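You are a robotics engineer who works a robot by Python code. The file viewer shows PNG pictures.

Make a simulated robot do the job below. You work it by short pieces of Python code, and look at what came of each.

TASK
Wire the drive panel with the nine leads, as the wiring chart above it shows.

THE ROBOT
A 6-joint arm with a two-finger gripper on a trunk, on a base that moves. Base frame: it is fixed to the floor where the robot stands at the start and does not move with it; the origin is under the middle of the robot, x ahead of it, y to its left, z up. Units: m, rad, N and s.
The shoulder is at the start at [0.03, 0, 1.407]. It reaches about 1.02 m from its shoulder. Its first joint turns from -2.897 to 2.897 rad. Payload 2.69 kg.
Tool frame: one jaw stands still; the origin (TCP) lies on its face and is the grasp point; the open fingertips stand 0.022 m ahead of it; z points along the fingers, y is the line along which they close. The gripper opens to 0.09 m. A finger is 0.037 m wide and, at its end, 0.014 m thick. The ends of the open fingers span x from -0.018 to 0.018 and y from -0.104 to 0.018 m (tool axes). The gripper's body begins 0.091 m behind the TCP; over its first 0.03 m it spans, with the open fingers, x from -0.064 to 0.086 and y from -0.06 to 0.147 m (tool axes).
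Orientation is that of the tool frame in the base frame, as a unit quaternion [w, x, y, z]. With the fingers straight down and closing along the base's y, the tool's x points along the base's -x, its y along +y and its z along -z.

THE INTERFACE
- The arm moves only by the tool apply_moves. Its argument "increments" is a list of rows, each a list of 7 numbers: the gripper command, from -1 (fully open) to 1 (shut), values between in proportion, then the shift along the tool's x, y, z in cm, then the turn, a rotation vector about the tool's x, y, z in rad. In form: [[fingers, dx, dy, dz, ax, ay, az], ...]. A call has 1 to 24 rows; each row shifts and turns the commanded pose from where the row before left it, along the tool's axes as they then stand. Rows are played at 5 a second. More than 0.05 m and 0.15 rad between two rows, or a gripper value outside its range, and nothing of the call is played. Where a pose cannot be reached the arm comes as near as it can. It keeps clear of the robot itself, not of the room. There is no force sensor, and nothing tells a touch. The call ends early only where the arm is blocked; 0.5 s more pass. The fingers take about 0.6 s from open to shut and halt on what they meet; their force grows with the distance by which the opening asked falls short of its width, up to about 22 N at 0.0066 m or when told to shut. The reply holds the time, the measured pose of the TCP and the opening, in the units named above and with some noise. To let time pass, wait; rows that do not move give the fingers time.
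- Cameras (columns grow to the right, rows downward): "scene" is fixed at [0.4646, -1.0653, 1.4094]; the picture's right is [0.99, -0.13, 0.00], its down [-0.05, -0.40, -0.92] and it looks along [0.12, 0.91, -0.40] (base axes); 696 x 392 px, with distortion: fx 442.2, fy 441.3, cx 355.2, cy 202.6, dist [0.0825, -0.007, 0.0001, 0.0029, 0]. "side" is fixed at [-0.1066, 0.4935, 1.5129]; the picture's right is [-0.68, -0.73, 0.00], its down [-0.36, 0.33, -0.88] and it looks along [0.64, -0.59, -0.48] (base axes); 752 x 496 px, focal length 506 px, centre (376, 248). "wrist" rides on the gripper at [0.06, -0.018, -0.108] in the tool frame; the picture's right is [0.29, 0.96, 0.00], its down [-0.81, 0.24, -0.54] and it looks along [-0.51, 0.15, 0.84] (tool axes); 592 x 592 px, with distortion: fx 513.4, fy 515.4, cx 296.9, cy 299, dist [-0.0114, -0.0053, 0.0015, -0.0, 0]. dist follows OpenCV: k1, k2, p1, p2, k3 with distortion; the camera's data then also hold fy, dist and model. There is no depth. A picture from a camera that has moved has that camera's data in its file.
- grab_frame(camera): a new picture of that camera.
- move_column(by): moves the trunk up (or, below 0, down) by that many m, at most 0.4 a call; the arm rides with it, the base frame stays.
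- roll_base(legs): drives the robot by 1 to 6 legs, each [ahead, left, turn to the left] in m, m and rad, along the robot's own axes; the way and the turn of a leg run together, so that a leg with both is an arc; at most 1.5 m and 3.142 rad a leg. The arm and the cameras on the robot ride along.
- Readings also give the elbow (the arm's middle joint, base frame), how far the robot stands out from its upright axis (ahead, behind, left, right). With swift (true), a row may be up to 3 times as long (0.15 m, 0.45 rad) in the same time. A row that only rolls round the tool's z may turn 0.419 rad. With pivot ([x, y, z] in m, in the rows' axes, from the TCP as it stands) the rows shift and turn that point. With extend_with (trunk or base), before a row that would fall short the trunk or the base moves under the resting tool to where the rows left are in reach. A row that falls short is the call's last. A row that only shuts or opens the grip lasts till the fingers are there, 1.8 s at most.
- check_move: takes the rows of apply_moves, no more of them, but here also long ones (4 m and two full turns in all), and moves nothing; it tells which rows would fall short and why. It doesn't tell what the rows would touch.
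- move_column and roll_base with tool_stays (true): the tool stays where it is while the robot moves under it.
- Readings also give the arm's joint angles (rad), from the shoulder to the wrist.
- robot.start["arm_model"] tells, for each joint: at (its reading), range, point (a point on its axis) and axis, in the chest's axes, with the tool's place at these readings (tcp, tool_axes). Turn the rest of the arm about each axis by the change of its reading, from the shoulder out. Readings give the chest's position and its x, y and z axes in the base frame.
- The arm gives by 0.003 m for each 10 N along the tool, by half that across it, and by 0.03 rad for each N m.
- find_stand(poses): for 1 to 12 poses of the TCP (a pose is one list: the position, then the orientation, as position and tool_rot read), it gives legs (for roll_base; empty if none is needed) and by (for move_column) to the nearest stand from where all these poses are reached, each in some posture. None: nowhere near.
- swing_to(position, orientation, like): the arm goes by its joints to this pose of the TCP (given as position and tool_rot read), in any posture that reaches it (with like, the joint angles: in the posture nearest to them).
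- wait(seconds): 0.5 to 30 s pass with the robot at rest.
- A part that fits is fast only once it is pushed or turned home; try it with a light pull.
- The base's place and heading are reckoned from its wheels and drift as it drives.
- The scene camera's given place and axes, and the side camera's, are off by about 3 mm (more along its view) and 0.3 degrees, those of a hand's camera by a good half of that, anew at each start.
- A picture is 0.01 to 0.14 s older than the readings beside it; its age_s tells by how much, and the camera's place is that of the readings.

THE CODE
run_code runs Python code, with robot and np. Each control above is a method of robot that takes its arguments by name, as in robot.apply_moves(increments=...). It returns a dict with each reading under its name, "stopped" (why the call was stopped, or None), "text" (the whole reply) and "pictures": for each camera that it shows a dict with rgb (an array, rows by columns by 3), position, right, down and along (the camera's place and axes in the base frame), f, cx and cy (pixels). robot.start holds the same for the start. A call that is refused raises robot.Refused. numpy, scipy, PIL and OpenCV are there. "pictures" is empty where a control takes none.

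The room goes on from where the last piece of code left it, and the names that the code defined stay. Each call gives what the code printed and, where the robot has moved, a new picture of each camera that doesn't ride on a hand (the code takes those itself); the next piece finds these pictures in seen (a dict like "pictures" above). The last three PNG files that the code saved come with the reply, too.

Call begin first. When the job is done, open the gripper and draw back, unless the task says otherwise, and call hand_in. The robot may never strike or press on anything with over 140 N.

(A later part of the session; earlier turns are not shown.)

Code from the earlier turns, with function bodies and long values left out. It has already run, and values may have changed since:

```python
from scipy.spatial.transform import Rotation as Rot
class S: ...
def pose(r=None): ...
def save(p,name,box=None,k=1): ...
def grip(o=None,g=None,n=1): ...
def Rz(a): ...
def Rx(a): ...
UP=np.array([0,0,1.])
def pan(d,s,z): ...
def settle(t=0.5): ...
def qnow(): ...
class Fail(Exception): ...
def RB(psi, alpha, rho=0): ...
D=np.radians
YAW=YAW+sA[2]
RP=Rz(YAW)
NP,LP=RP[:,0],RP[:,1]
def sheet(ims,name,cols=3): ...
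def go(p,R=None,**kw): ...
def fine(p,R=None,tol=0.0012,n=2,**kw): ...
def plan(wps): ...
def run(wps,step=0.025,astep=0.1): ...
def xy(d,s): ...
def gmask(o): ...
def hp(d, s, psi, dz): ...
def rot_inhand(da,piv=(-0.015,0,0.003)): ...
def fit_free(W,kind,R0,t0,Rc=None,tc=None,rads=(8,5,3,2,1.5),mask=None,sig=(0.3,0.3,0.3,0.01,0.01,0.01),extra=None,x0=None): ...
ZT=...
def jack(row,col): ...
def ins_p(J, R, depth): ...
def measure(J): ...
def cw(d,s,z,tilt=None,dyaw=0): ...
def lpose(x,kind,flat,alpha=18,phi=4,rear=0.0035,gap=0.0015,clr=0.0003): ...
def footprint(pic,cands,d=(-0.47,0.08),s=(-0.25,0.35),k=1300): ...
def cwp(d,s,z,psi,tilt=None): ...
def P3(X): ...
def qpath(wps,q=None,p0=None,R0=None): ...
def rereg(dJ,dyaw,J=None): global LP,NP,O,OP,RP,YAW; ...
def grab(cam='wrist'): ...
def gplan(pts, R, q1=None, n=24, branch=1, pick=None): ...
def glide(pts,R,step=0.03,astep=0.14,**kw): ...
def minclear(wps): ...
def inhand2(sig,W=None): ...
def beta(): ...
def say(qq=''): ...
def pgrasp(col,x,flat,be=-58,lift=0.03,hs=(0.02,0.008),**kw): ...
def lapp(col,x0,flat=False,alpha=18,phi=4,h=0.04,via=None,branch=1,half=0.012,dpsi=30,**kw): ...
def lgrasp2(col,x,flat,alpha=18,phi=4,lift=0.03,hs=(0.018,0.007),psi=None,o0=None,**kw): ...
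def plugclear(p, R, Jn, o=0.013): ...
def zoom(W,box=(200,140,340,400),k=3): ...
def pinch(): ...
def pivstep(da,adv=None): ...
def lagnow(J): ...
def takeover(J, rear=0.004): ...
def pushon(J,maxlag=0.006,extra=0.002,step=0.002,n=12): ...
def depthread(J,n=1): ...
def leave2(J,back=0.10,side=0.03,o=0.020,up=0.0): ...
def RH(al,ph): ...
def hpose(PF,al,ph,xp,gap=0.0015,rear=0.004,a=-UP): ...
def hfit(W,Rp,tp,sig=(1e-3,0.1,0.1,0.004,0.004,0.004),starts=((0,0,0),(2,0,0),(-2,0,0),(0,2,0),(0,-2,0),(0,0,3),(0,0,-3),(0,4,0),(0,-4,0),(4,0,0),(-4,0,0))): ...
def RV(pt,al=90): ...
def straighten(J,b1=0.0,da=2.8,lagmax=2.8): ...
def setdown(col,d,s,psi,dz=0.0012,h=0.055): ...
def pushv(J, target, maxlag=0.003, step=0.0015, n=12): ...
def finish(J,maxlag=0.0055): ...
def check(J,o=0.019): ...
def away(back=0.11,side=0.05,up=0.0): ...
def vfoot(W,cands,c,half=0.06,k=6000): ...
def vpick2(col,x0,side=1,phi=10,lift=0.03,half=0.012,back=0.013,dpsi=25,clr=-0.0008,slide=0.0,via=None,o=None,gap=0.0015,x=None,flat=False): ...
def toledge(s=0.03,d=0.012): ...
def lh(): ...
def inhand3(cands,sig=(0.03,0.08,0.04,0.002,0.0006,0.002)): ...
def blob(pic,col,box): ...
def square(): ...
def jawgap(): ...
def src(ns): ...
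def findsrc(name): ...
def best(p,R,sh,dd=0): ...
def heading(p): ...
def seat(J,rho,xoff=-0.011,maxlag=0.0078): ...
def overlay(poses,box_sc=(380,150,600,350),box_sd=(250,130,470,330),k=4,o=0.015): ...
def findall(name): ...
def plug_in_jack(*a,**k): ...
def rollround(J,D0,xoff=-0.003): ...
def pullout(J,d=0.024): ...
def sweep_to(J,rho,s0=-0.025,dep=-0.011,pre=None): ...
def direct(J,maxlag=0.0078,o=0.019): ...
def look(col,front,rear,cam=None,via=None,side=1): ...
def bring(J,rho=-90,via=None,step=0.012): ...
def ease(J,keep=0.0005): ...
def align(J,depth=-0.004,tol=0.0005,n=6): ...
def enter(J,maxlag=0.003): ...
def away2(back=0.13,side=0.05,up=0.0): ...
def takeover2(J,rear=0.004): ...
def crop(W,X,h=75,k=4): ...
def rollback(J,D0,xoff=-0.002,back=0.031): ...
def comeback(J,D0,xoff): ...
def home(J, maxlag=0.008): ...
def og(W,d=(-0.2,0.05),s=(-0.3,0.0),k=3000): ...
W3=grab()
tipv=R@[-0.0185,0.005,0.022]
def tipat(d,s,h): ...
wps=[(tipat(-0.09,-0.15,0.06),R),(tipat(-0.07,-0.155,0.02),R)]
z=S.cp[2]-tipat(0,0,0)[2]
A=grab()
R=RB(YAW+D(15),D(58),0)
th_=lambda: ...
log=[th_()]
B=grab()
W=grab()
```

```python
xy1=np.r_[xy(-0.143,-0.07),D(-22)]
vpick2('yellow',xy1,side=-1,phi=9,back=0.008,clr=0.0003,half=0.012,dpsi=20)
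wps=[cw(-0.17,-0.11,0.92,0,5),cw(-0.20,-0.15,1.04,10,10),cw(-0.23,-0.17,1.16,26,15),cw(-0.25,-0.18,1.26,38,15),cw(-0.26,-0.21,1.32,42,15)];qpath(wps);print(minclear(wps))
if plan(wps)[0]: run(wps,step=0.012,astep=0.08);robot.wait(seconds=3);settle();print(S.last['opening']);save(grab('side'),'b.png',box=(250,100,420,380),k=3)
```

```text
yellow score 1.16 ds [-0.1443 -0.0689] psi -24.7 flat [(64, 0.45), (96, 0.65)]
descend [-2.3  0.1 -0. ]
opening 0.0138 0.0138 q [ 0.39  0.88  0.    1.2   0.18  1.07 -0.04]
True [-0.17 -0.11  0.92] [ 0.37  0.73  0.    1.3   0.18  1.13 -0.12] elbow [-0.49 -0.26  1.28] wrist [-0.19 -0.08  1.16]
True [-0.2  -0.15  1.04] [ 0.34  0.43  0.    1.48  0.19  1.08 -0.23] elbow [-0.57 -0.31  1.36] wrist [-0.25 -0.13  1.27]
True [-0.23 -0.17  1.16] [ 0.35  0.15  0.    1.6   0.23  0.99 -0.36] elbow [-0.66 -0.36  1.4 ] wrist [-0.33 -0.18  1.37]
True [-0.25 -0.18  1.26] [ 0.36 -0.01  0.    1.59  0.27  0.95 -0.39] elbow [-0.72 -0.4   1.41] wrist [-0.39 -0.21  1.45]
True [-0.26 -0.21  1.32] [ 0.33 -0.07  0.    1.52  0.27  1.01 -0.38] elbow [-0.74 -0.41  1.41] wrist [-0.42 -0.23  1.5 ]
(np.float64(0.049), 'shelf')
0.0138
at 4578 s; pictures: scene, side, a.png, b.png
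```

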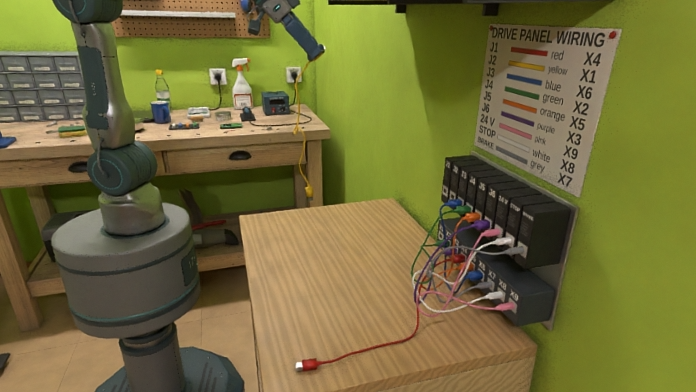

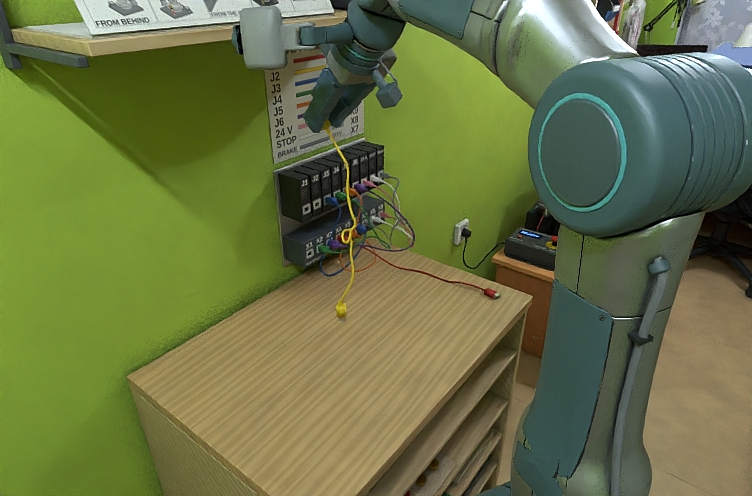

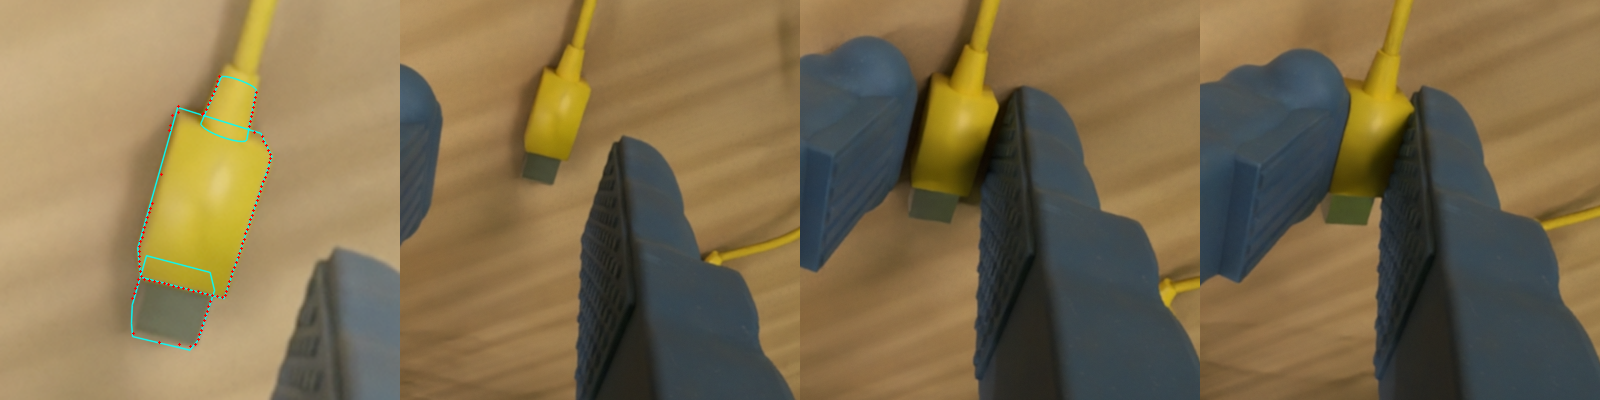

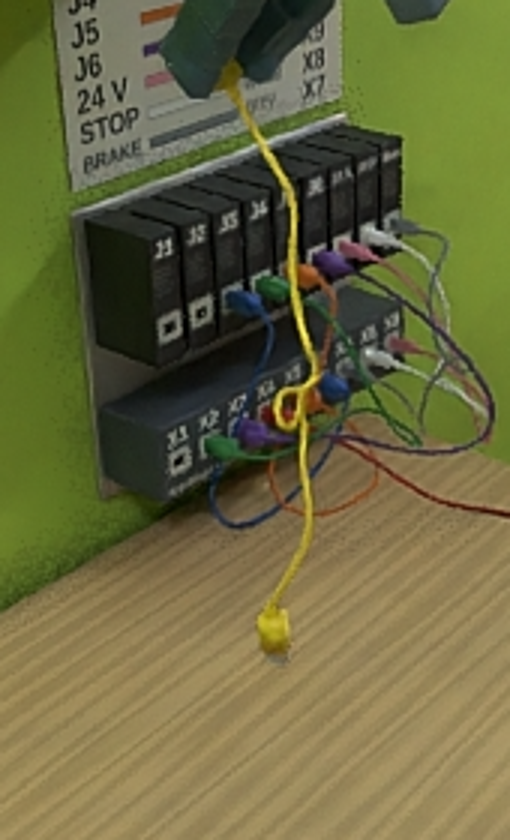

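```python
wps=[cwp(-0.22,-0.33,1.26,20,40),cwp(-0.215,-0.335,1.215,20,36),cwp(-0.21,-0.28,1.19,22,33),cwp(-0.20,-0.20,1.13,25,25),cwp(-0.18,-0.12,1.03,28,12),cwp(-0.15,-0.07,0.92,30,0),hp(-0.12,-0.055,30,0.035)]
qpath(wps);print(minclear(wps));run(wps,step=0.011,astep=0.07);settle();print(S.last['opening'])
x,fl=setdown('yellow',-0.105,-0.05,28,dz=0.0006)
fpim=footprint(grab('scene'),[lpose(x,'rect',fl,17,4)],d=(-0.42,0.02),s=(-0.42,0.28))
sheet([fpim,S.W['rgb']],'a.png',cols=2)
```

```text
True [-0.22 -0.33  1.26] [ 0.09 -0.05  0.    1.63  0.27  0.94 -0.58] elbow [-0.73 -0.41  1.41] wrist [-0.37 -0.32  1.45]
True [-0.215 -0.335  1.215] [ 0.07 -0.01  0.    1.69  0.26  0.92 -0.57] elbow [-0.71 -0.41  1.41] wrist [-0.35 -0.32  1.41]
True [-0.21 -0.28  1.19] [ 0.16  0.07  0.    1.64  0.23  0.95 -0.67] elbow [-0.69 -0.4   1.41] wrist [-0.33 -0.27  1.4 ]
True [-0.2  -0.2   1.13] [ 0.27  0.25  0.    1.53  0.18  1.04 -0.79] elbow [-0.62 -0.36  1.39] wrist [-0.29 -0.2   1.35]
True [-0.18 -0.12  1.03] [ 0.35  0.56  0.    1.29  0.13  1.2  -0.89] elbow [-0.53 -0.29  1.33] wrist [-0.21 -0.11  1.27]
True [-0.15 -0.07  0.92] [ 0.39  0.93  0.    0.91  0.1   1.43 -0.93] elbow [-0.45 -0.23  1.22] wrist [-0.14 -0.04  1.16]
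True [-0.13  -0.063  0.858] [ 0.38  1.06  0.    0.83  0.1   1.38 -0.92] elbow [-0.43 -0.22  1.17] wrist [-0.12 -0.03  1.09]
(np.float64(0.036), 'table')
0.0138
yellow score 1.03 ds [-0.1067 -0.054 ] psi 28.6 flat [(59, 0.42), (106, 0.73)]
at 4600 s; pictures: scene, side, a.png
```

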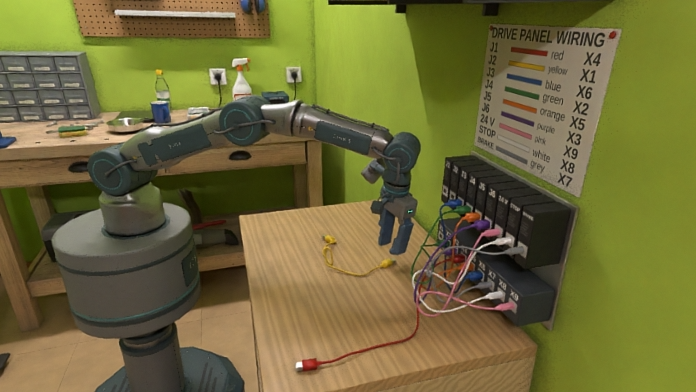

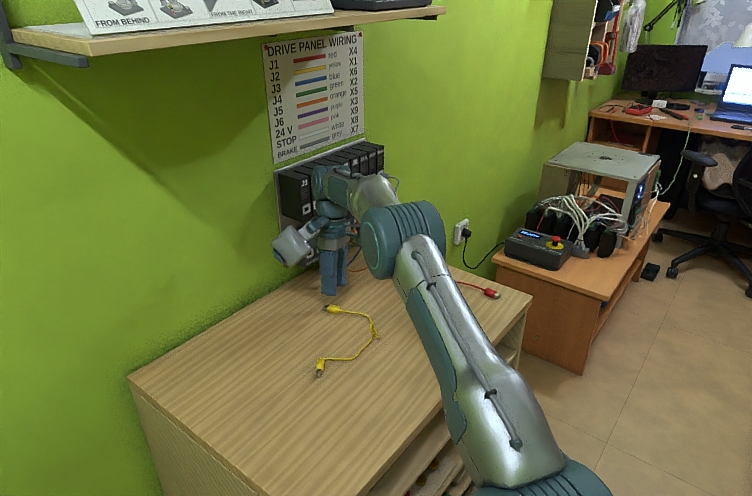

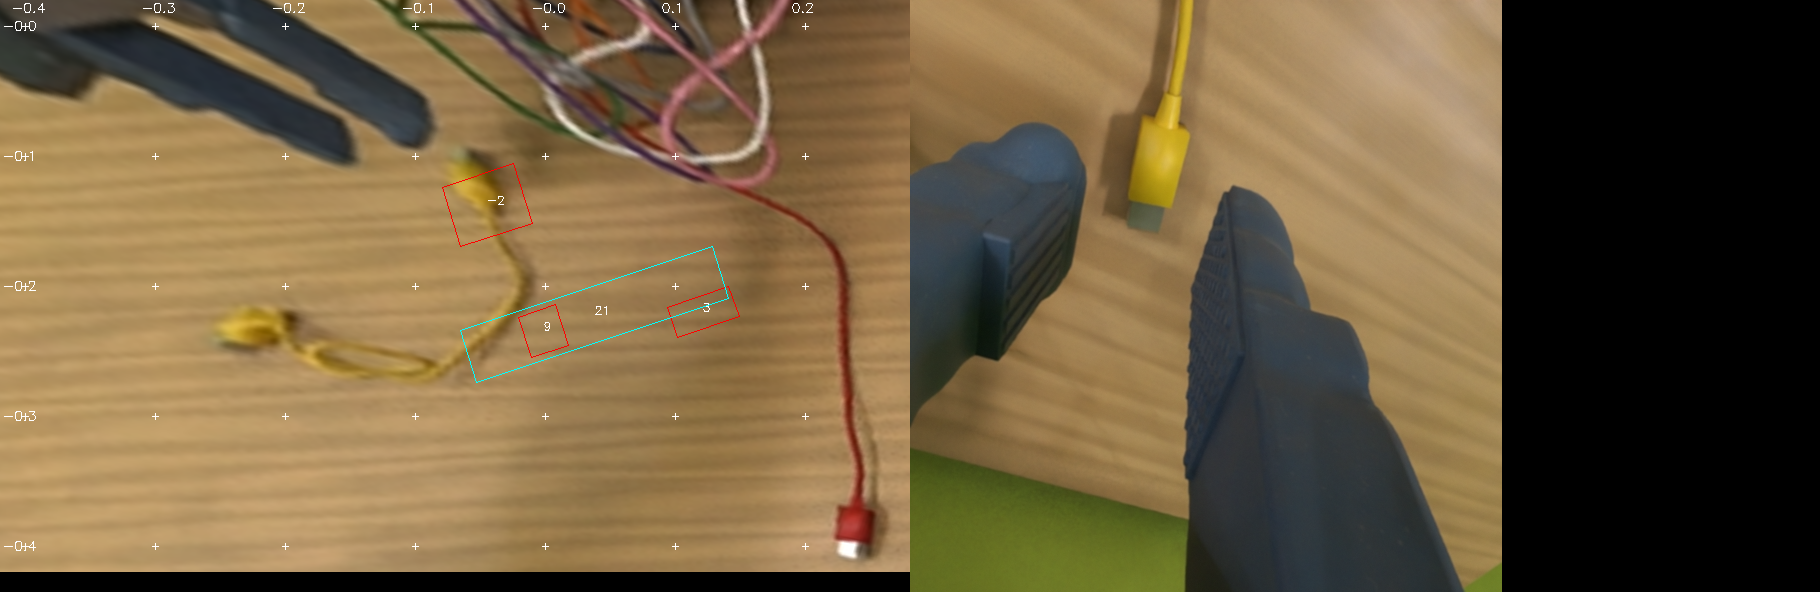

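```python
go(pan(-0.14,-0.08,0.93),step=0.02);xb,flb=look('yellow',(319,371),(321,361));ib=S.W['rgb']
x,fl=lapp('yellow',x,True,alpha=17,phi=4,via=[pan(-0.22,-0.1,1.0)])
lgrasp2('yellow',x,True,17,4,lift=0.03,hs=(0.018,0.007),rear=0.0037,gap=0.001);square();save(ib,'b.png')
```

```text
[-0.239 -0.225] 136.0
yellow score 0.96 ds [-0.2375 -0.2244] psi 136.6 up [(106, 0.84), (58, 0.44)]
[0.17 0.52 0.   1.65 0.02 1.   0.6 ]
yellow score 1.18 ds [-0.1063 -0.0533] psi 28.7 flat [(46, 0.4), (105, 0.84)]
clearances [ 9. 21.  3.  5.]
 h 0.018 (90, 0.61) moved 1.5 psi 28.6
 h 0.007 (92, 0.62) moved 0.5 psi 28.2
 refit (92, 0.62) need [ 2.1  1.7 -7.3] psi 28.2
 refit (84, 0.64) need [-0.3 -0.7 -0.6] psi 28.4
expected [-10.8  -7.   25.8] alpha 17.3
opening 0.0139 0.0139 q [0.65 0.94 0.   1.6  1.77 1.07 0.56]
in hand (68, 0.97) [-10.2  -7.7  25.5] alpha 16.1 side -1.2 roll 3.5 open 0.0139
maxdepth 8.6
in hand (67, 0.93) [-10.2  -7.6  25.5] alpha 15.9 side -1.0 roll 2.2 open 0.0139
at 4629 s; pictures: scene, side, a.png, b.png
```

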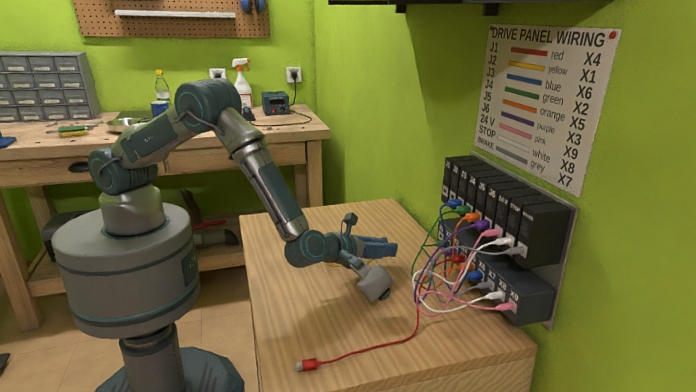

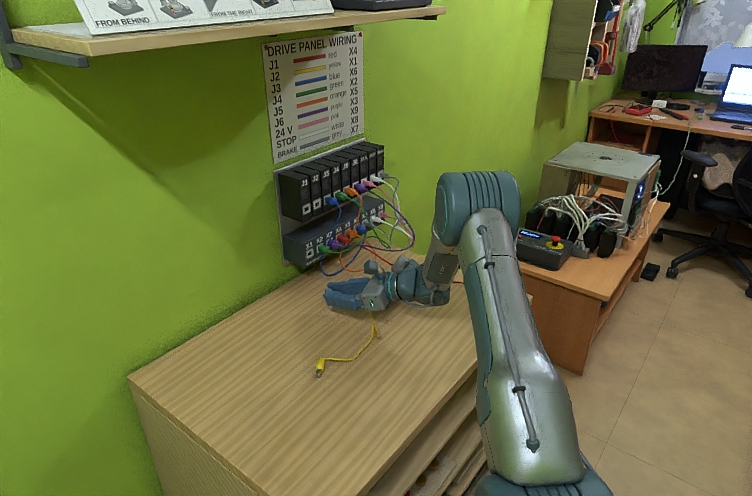

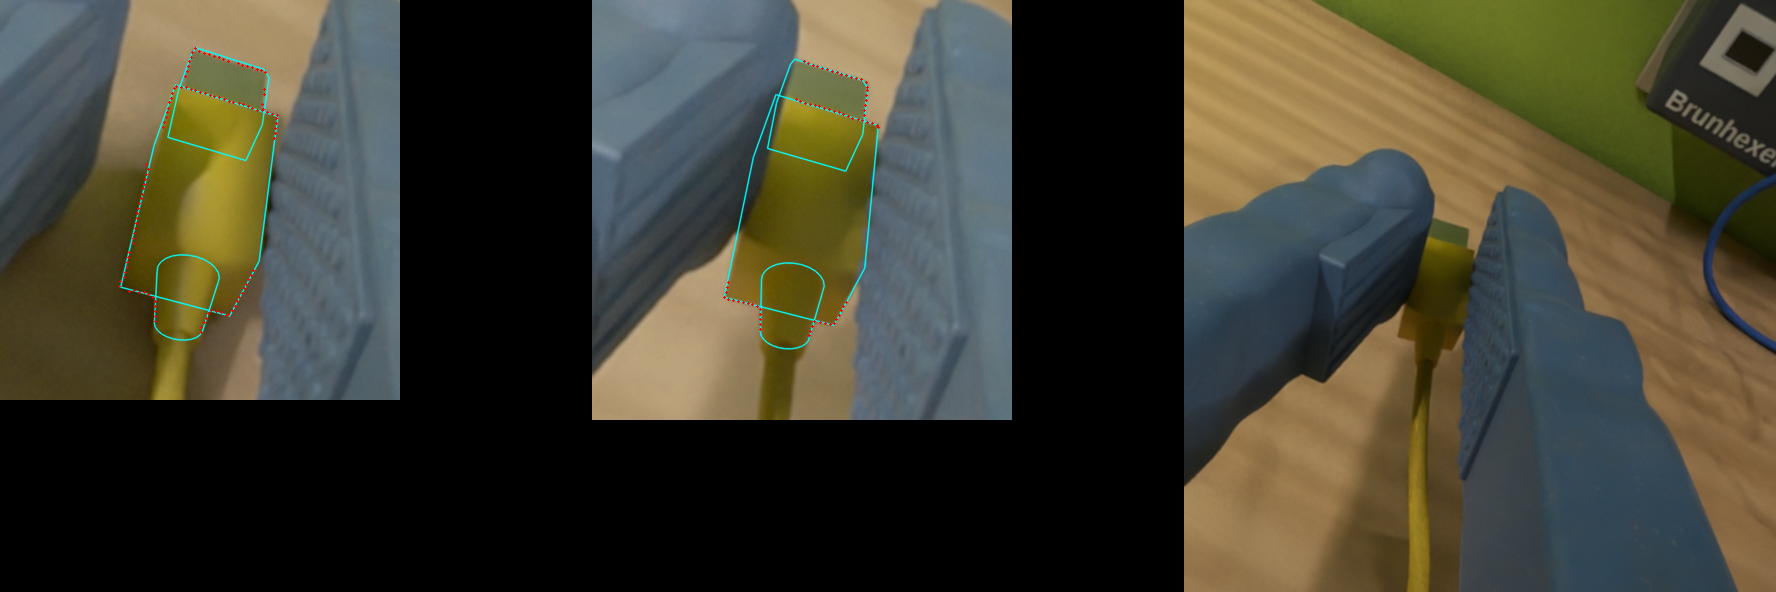

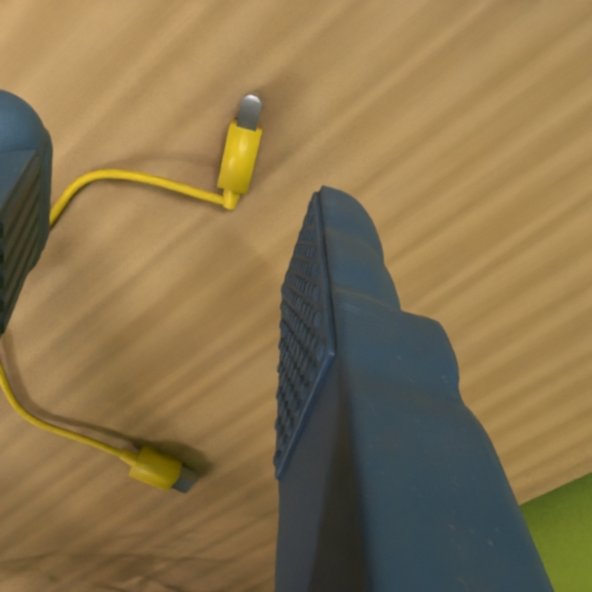

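```python
J=jack(1,2)
bring(J,0,via=lambda R:[(pan(-0.16,-0.07,0.90),RB(D(20),D(16),D(-3))),(pan(-0.15,-0.06,0.98),R),(pan(-0.13,-0.02,1.04),R),(ins_p(J,R,-0.05)+UP*0.02,R)],step=0.011)
e=enter(J)
if e[0]<0.006: raise Fail('not entered')
D0=e[0];e=rollback(J,D0,xoff=-0.006,back=0.025)
```

```text
in hand (59, 0.82) [-10.   -7.5  25.2] alpha 16.2 side -0.4 roll 2.5 open 0.0139
maxdepth 8.2 q [0.61 0.76 0.   1.39 1.81 0.74 0.96]
tip (in,left,up) mm [-23.71  -3.88  -4.11] axis yaw -0.8 pitch -0.2 n 116 read [-25.8  -4.7  -3.8]
tip (in,left,up) mm [-5.47  0.77 -0.51] axis yaw -0.8 pitch -0.2 n 87 read [-6.6 -0.4 -0.3]
tip (in,left,up) mm [-2.88  0.01 -0.03] axis yaw -0.8 pitch -0.2 n 90 read [-4.5 -1.6  1.2]
tip (in,left,up) mm [-2.88  0.02 -0.16] axis yaw -0.8 pitch -0.2 n 89 read [-4.5 -1.6  1. ]
-1.3(0.6 -0.0) lag 3.9 | -0.0(0.2 0.3) lag 4.1 | 1.9(0.6 0.5) lag 3.5 | 2.8(0.2 0.3) lag 4.0 | 3.4(0.1 0.4) lag 4.9 | 4.5(-0.1 0.3) lag 5.3 | 6.1(-0.1 0.3) lag 5.3 | 7.1(-0.2 0.3) lag 5.7 open 0.0139
target 7.3 jaw gap 1.0
side load [0.  4.7 3.7]
(np.float64(0.026), 'upper')
tip (in,left,up) mm [-20.27  -2.67   5.52] axis yaw -0.2 pitch -0.4 n 112 read [-21.8  -3.8   5.3]
at 4663 s; pictures: scene, side, a.png
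```

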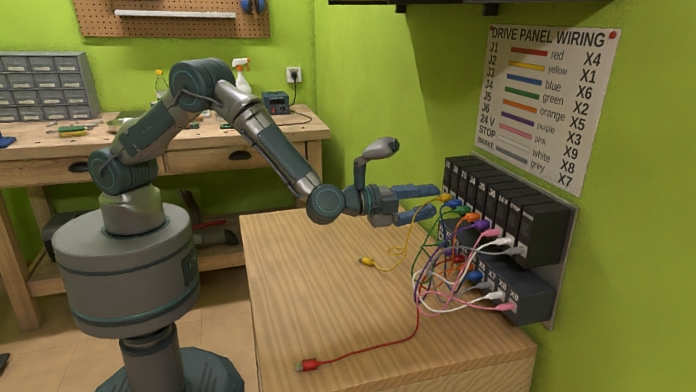

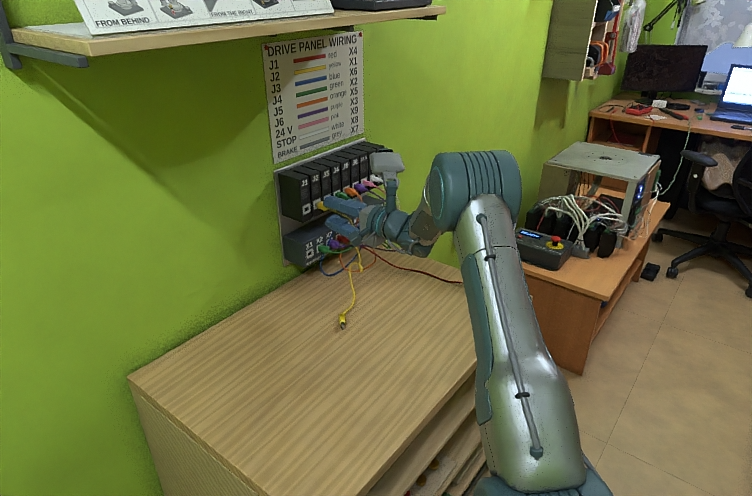

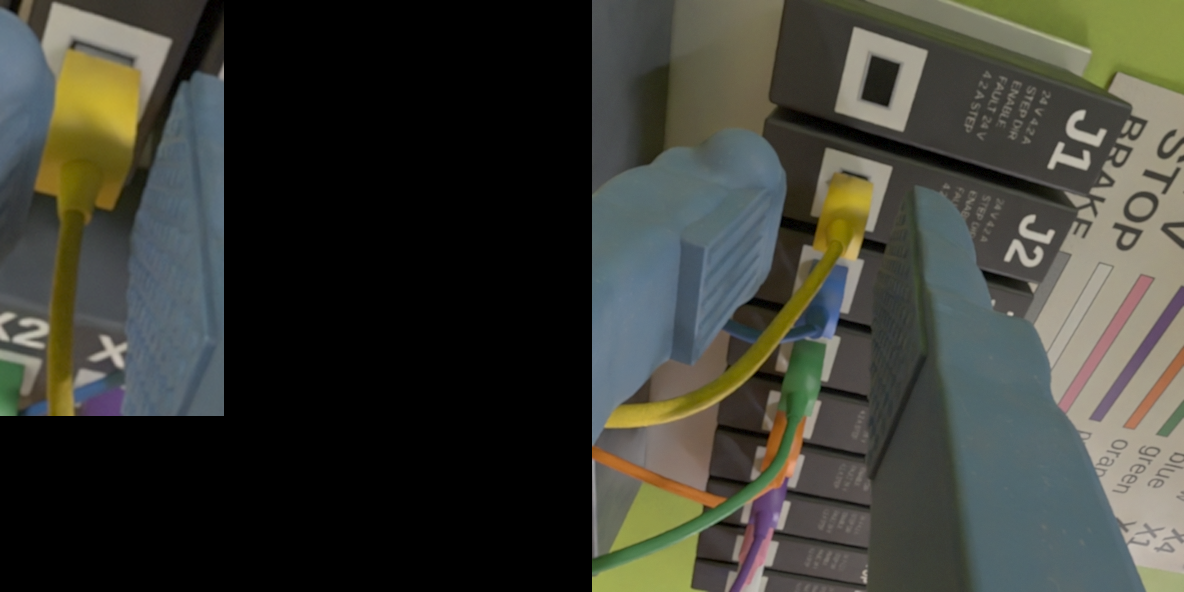

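```python
dep=comeback(J,D0,-0.006)
if not 0.004<dep<0.011: raise Fail('odd')
pullout(J,0.03)
if abs(beta())>1: rot_inhand(-beta()*0.4,pinch())
J=jack(0,1)
bring(J,-90,via=lambda R:[(ins_p(J,R,-0.035)+LP*0.025+UP*0.12,R),(ins_p(J,R,-0.025)+LP*0.03+UP*0.01,R),(ins_p(J,R,-0.02)+LP*0.02,R)],step=0.01)
```

```text
tip (in,left,up) mm [ 6.41 -0.5   4.83] axis yaw -0.3 pitch -0.5 n 85 read [ 5.6 -0.9  5.1]
tip (in,left,up) mm [ 5.25  0.8  -0.71] axis yaw -0.3 pitch -0.5 n 73 read [ 3.5 -0.6 -0.9]
tip (in,left,up) mm [7.29 0.23 0.48] axis yaw -0.2 pitch -0.5 n 78 read [ 6.7 -0.4  1.1]
plug in jack (81, 0.93) depth 7.4 yaw 1.6 pitch 1.1 in tool [-6.6 -7.6 25.3] beta 1.8 side 1.6
opening 0.0122 pinch x -7.3 shift 1.0
in hand (39, 0.93) [-6.8 -6.6 24.7] alpha 0.9 side -0.6 roll 0.5 open 0.0122
maxdepth 15.3
tip (in,left,up) mm [-23.67   0.31   0.66] axis yaw 0.7 pitch -1.1 n 84 read [-24.5  -2.    0.9]
in hand (38, 0.9) [-6.7 -6.4 24.4] alpha 0.3 side -0.7 roll 0.2 open 0.0122
maxdepth 15.3 q [ 0.56  1.    0.    1.56  2.34  1.15 -1.17]
tip (in,left,up) mm [-24.65  -2.15  -4.2 ] axis yaw -0.6 pitch -0.5 n 83 read [-25.3  -2.8  -3.9]
at 4682 s; pictures: scene, side, b.png, a.png
```

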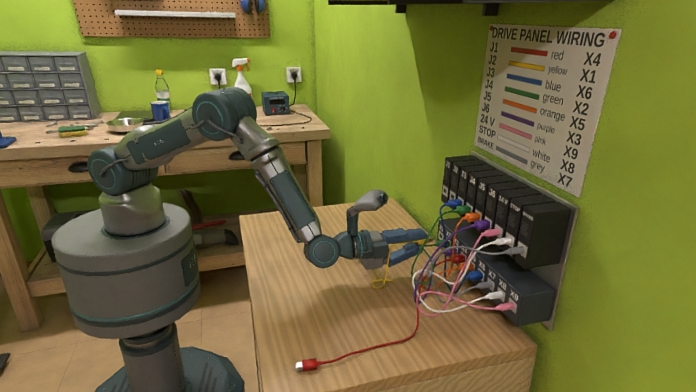

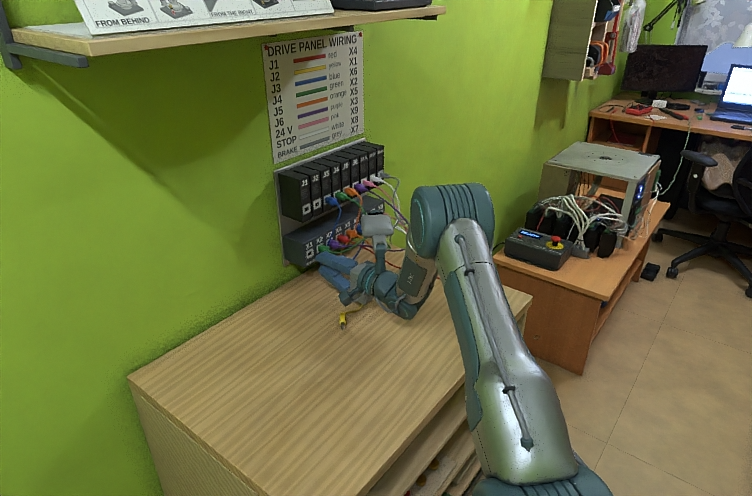

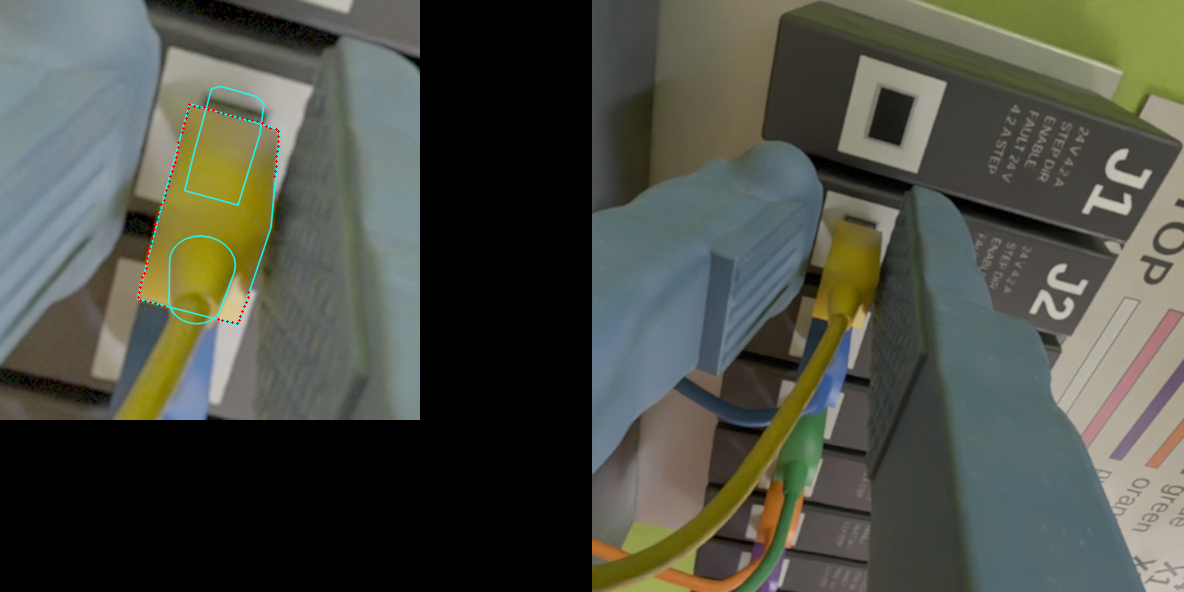

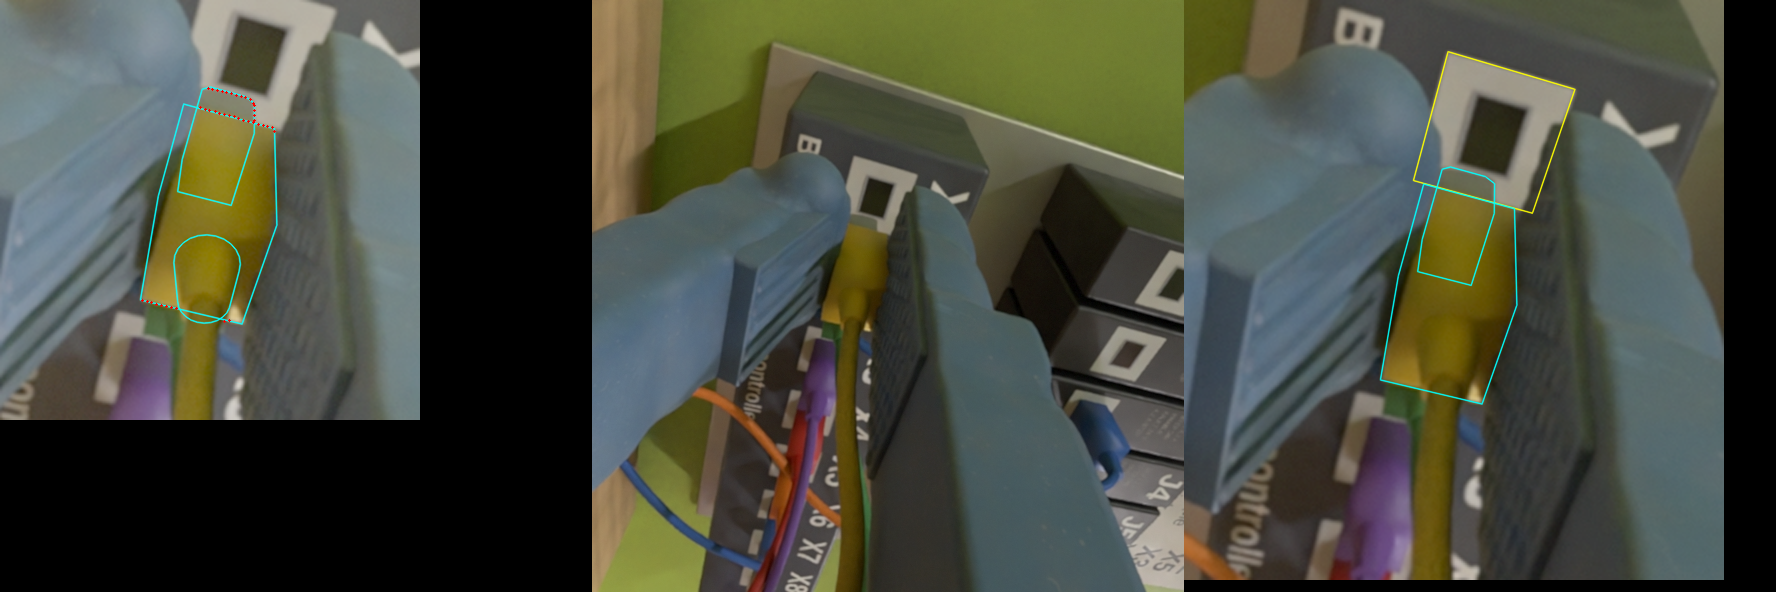

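```python
print('drift',((S.cp-pose()[0])@RP*1000).round(1));S.cp=pose()[0].copy();e=measure(J)
direct(J,maxlag=0.007)
```

```text
drift [4.9 2.7 3.8]
tip (in,left,up) mm [-24.68  -2.13  -4.22] axis yaw -0.6 pitch -0.6 n 85 read [-25.3  -2.8  -3.9]
tip (in,left,up) mm [-7.12  0.42 -0.79] axis yaw -0.6 pitch -0.6 n 73 read [-7.8 -0.6 -0.3]
tip (in,left,up) mm [-3.11  0.26 -0.43] axis yaw -0.6 pitch -0.5 n 67 read [-4.3  0.2 -0.3]
tip (in,left,up) mm [-3.1   0.27 -0.42] axis yaw -0.6 pitch -0.5 n 69 read [-4.3  0.2 -0.2]
-1.6(-0.1 -0.0) lag 1.8 | -0.2(0.7 0.1) lag 1.6 | 1.9(0.2 -0.0) lag 1.0 | 2.9(-0.2 0.1) lag 1.5 | 3.7(-0.3 0.0) lag 2.2 | 5.3(-0.2 0.0) lag 2.1 | 6.4(-0.1 -0.0) lag 2.5 | 7.5(-0.0 -0.0) lag 3.1 open 0.0113
target 7.5 jaw gap 7.5
tip (in,left,up) mm [ 7.49 -0.04 -0.06] axis yaw -0.7 pitch -0.7 n 61 read [ 5.8 -0.9 -0.4]
7.8(-0.0 -0.0) lag 5.2 | 8.8(-0.1 -0.1) lag 5.6 | 12.7(-0.2 -0.1) lag 3.4 | 12.8(-0.2 -0.1) lag 5.0 | 12.9(-0.2 -0.1) lag 6.7 open 0.0113 jaw 2.4
plug in jack (76, 0.89) depth 12.7 yaw -0.7 pitch 0.3 in tool [-6.8 -7.8 26.2] beta 0.4 side 0.3
at 4702 s; pictures: scene, side, a.png
```

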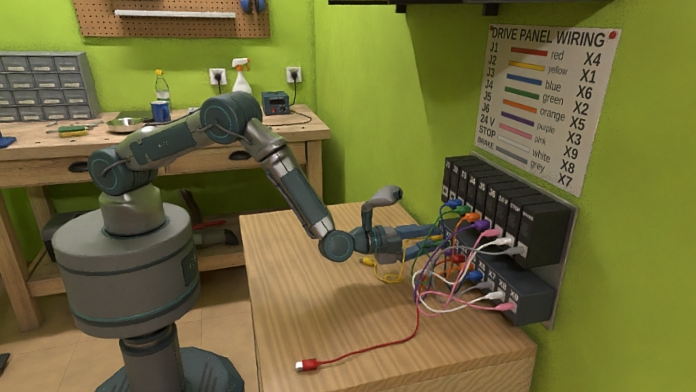

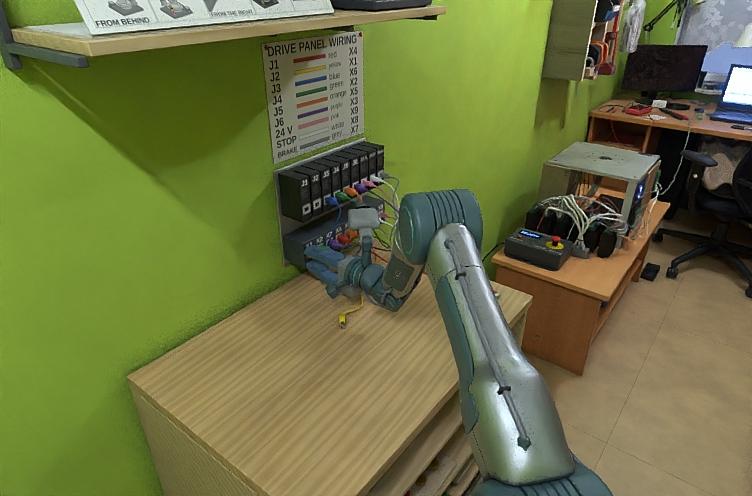

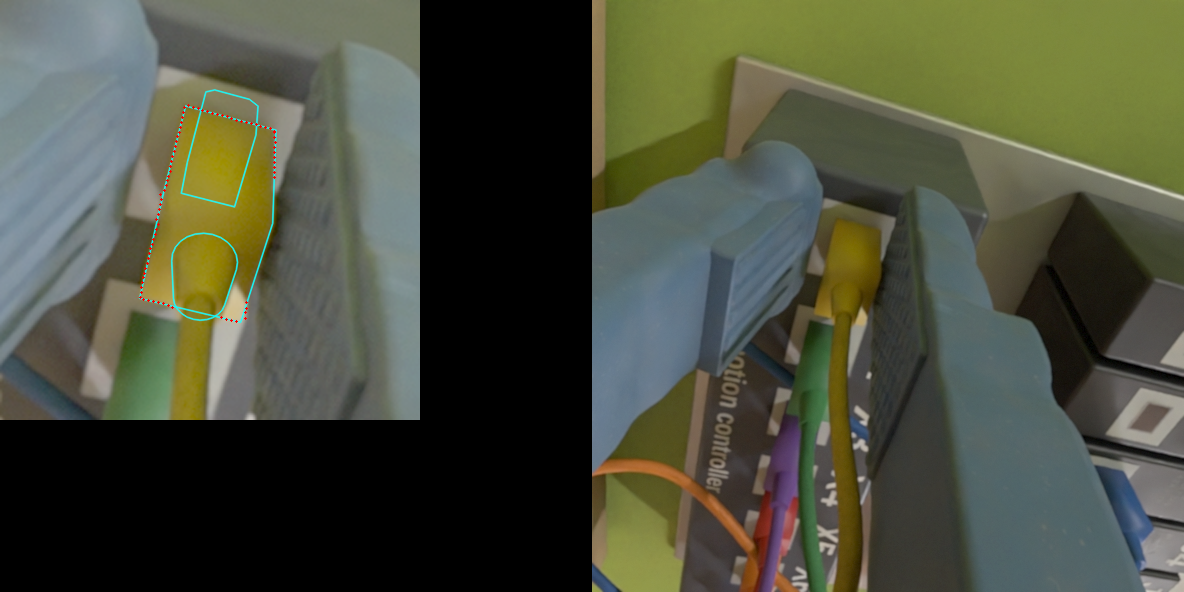

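```python
away(0.08,0.05,0.05);S.cp=pose()[0].copy()
xb,fl=look('yellow',(343,323),(342,315),via=[pan(-0.2,-0.12,1.02)])
```

```text
[-0.173 -0.078] 146.0
yellow score 1.01 ds [-0.1724 -0.0788] psi 144.3 up [(103, 0.82), (54, 0.4)]
[0.33 0.82 0.   1.1  0.01 1.26 0.27]
at 4714 s; pictures: scene, side, a.png
```

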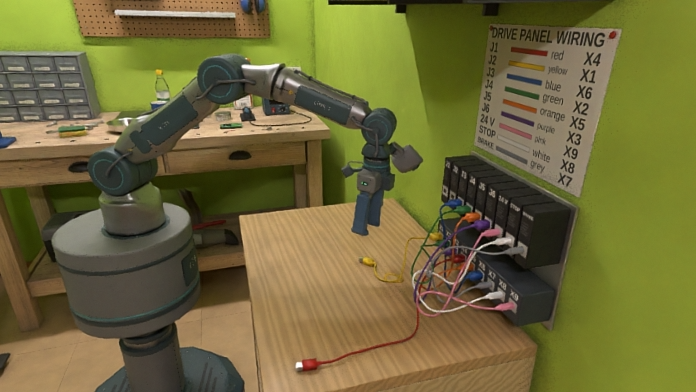

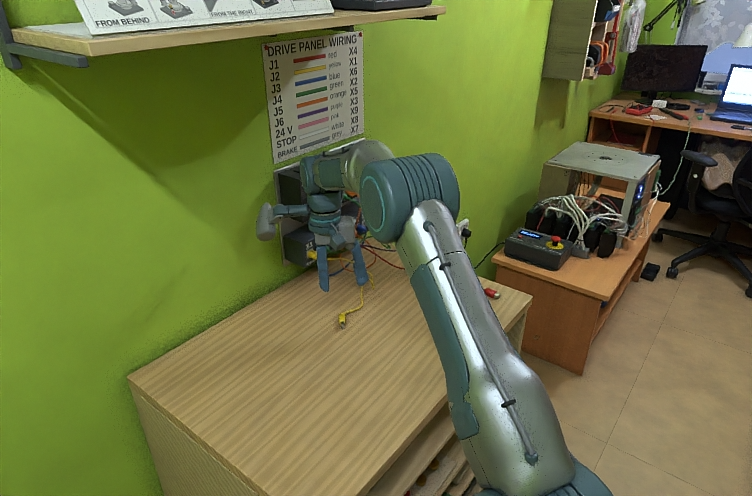

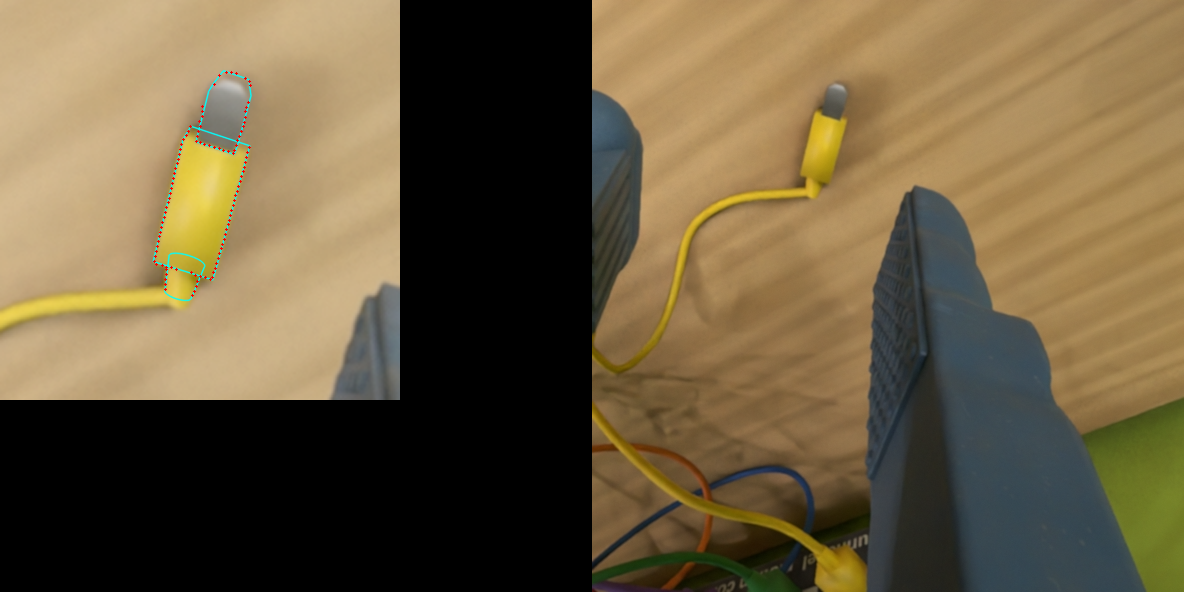

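```python
vpick2('yellow',xb,side=-1,phi=8,back=0.006,clr=0.0003,half=0.008,dpsi=15,lift=0.015)
wps=[hp(-0.20,-0.11,100,0.012),hp(-0.19,-0.125,50,0.012),hp(-0.18,-0.11,0,0.012),hp(-0.185,-0.095,-40,0.012)];qpath(wps);print(minclear(wps));run(wps,step=0.01,astep=0.08);settle(2);A=grab()
run([hp(-0.165,-0.11,0,0.012),hp(-0.16,-0.12,25,0.012)],step=0.01,astep=0.08)
x,fl=setdown('yellow',-0.155,-0.12,28,dz=0.0005)
fpim=footprint(grab('scene'),[lpose(x,'rect',fl,17,4)],d=(-0.42,0.02),s=(-0.25,0.2))
sheet([fpim,A['rgb'],S.W['rgb']],'b.png')
```

```text
yellow score 1.10 ds [-0.1728 -0.0788] psi 144.4 up [(122, 0.85), (61, 0.41)]
descend [-1.5 -0.5 -0.2]
opening 0.0116 0.0116 q [ 0.32  0.88  0.    1.23 -0.15  1.09 -2.77]
True [-0.206 -0.103  0.834] [ 0.33  0.82  0.    1.36 -0.07  1.08 -2.03] elbow [-0.46 -0.26  1.25] wrist [-0.17 -0.1   1.07]
True [-0.199 -0.125  0.834] [ 0.33  0.82  0.    1.37  0.06  1.08 -1.23] elbow [-0.46 -0.26  1.26] wrist [-0.18 -0.1   1.07]
True [-0.186 -0.117  0.834] [ 0.37  0.81  0.    1.39  0.16  0.99 -0.45] elbow [-0.47 -0.25  1.26] wrist [-0.19 -0.08  1.07]
True [-0.185 -0.104  0.834] [0.38 0.77 0.   1.46 0.18 0.87 0.21] elbow [-0.48 -0.25  1.27] wrist [-0.21 -0.08  1.07]
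(np.float64(0.012), 'table')
yellow score 1.08 ds [-0.1513 -0.1181] psi 30.2 flat [(48, 0.35), (52, 0.36)]
at 4751 s; pictures: scene, side, a.png, b.png
```

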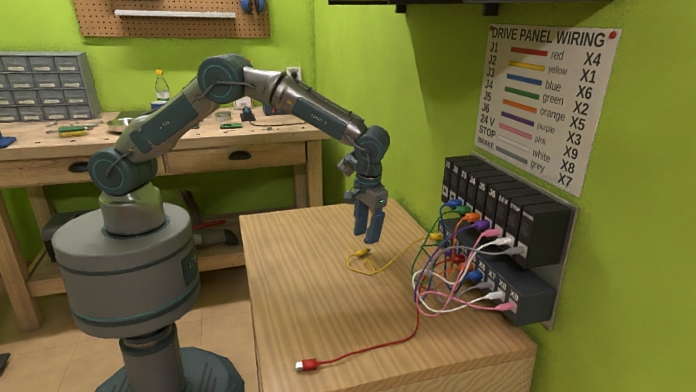

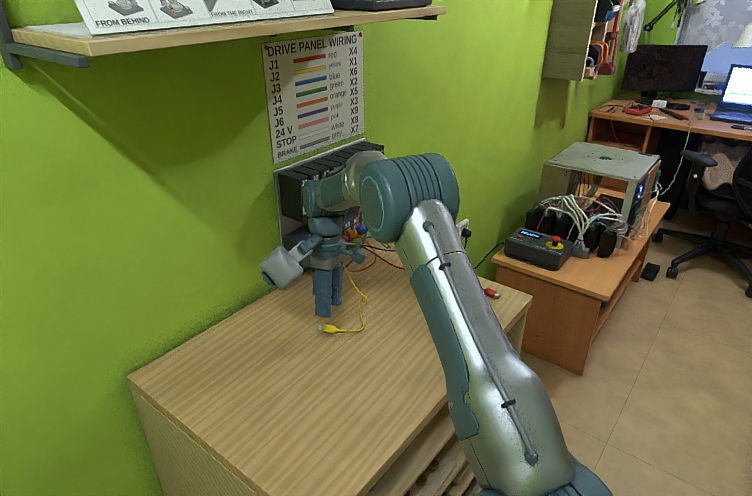

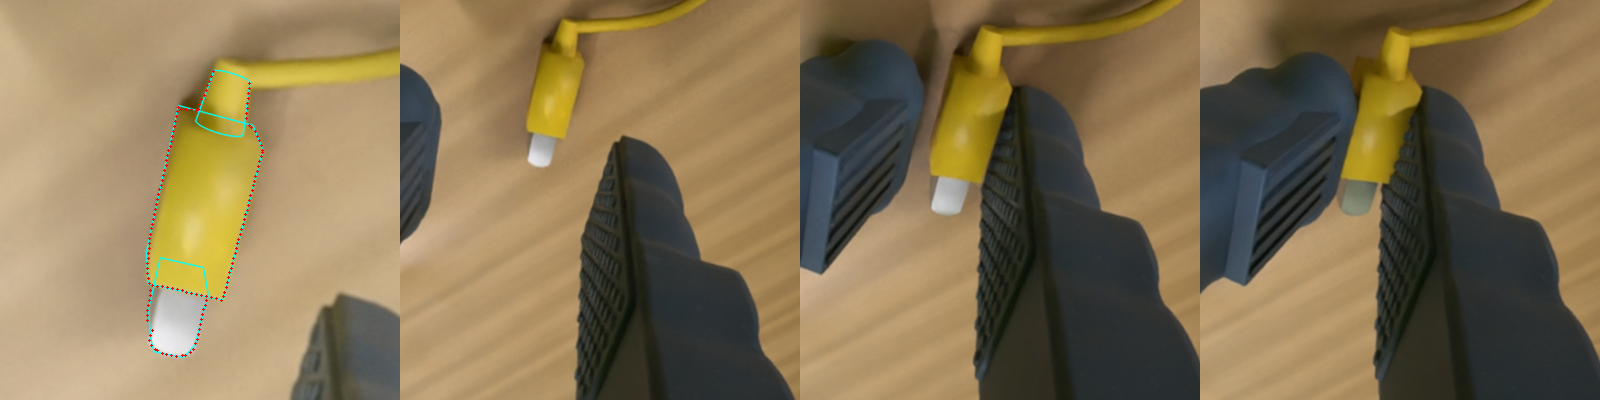

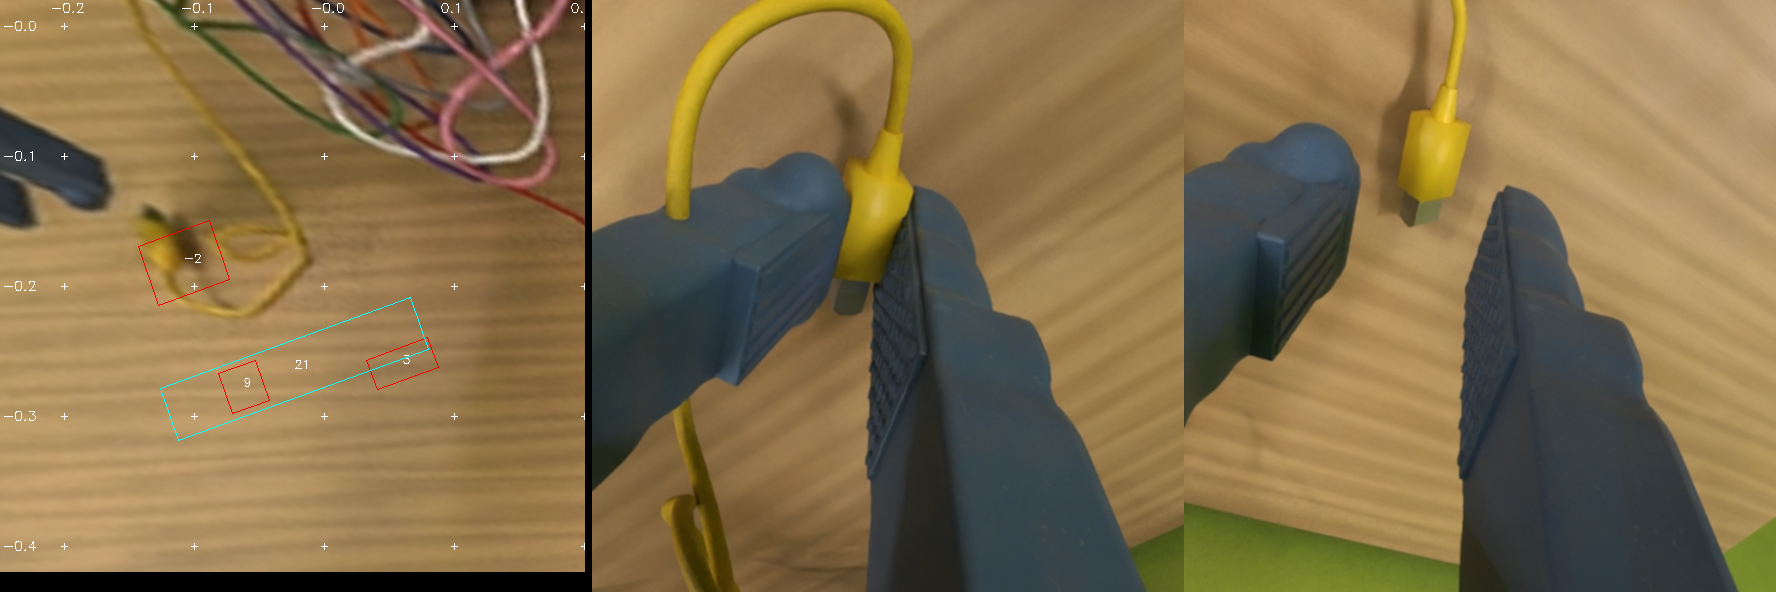

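```python
W0=S.W;S.kind='rect'
def rollfit(W,x):
    res=[]
    for r in(-60,-30,0,30,60,90):
        Rp,tp,qq,im=fit_free(W,'rect',Rz(x[2])@Rx(D(r)),np.r_[x[:2],ZT+0.009],mask=gmask(W['opening']),sig=(0.3,0.15,0.1,0.004,0.004,0.003),rads=(9,6,4,2.5,1.5));res.append((Rp,tp,qq,im))
    Rp,tp,qq,im=max(res,key=lambda r:r[2][0]*r[2][1]);e=Rot.from_matrix(Rp).as_euler('ZYX',degrees=True);print(qq,P3(tp).round(4),'yaw,pitch,roll',e.round(1));return Rp,tp,im
Rp,tp,i0=rollfit(W0,x);x=np.r_[tp[:2],np.arctan2(Rp[1,0],Rp[0,0])]
x,fl=lapp('yellow',x,False,alpha=17,phi=4,via=[pan(-0.24,-0.12,1.0)],h=0.03);Rp,tp,i1=rollfit(S.W,x);sheet([i0,i1,S.W['rgb']],'a.png')
```

```text
(137, 0.91) [-0.1537 -0.1188  0.8093] yaw,pitch,roll [29.9  6.  52. ]
yellow score 1.25 ds [-0.1514 -0.122 ] psi 30.2 flat [(30, 0.25), (47, 0.37)]
(127, 0.98) [-0.1545 -0.1189  0.8089] yaw,pitch,roll [30.1  4.  51. ]
at 4761 s; pictures: scene, side, a.png
```

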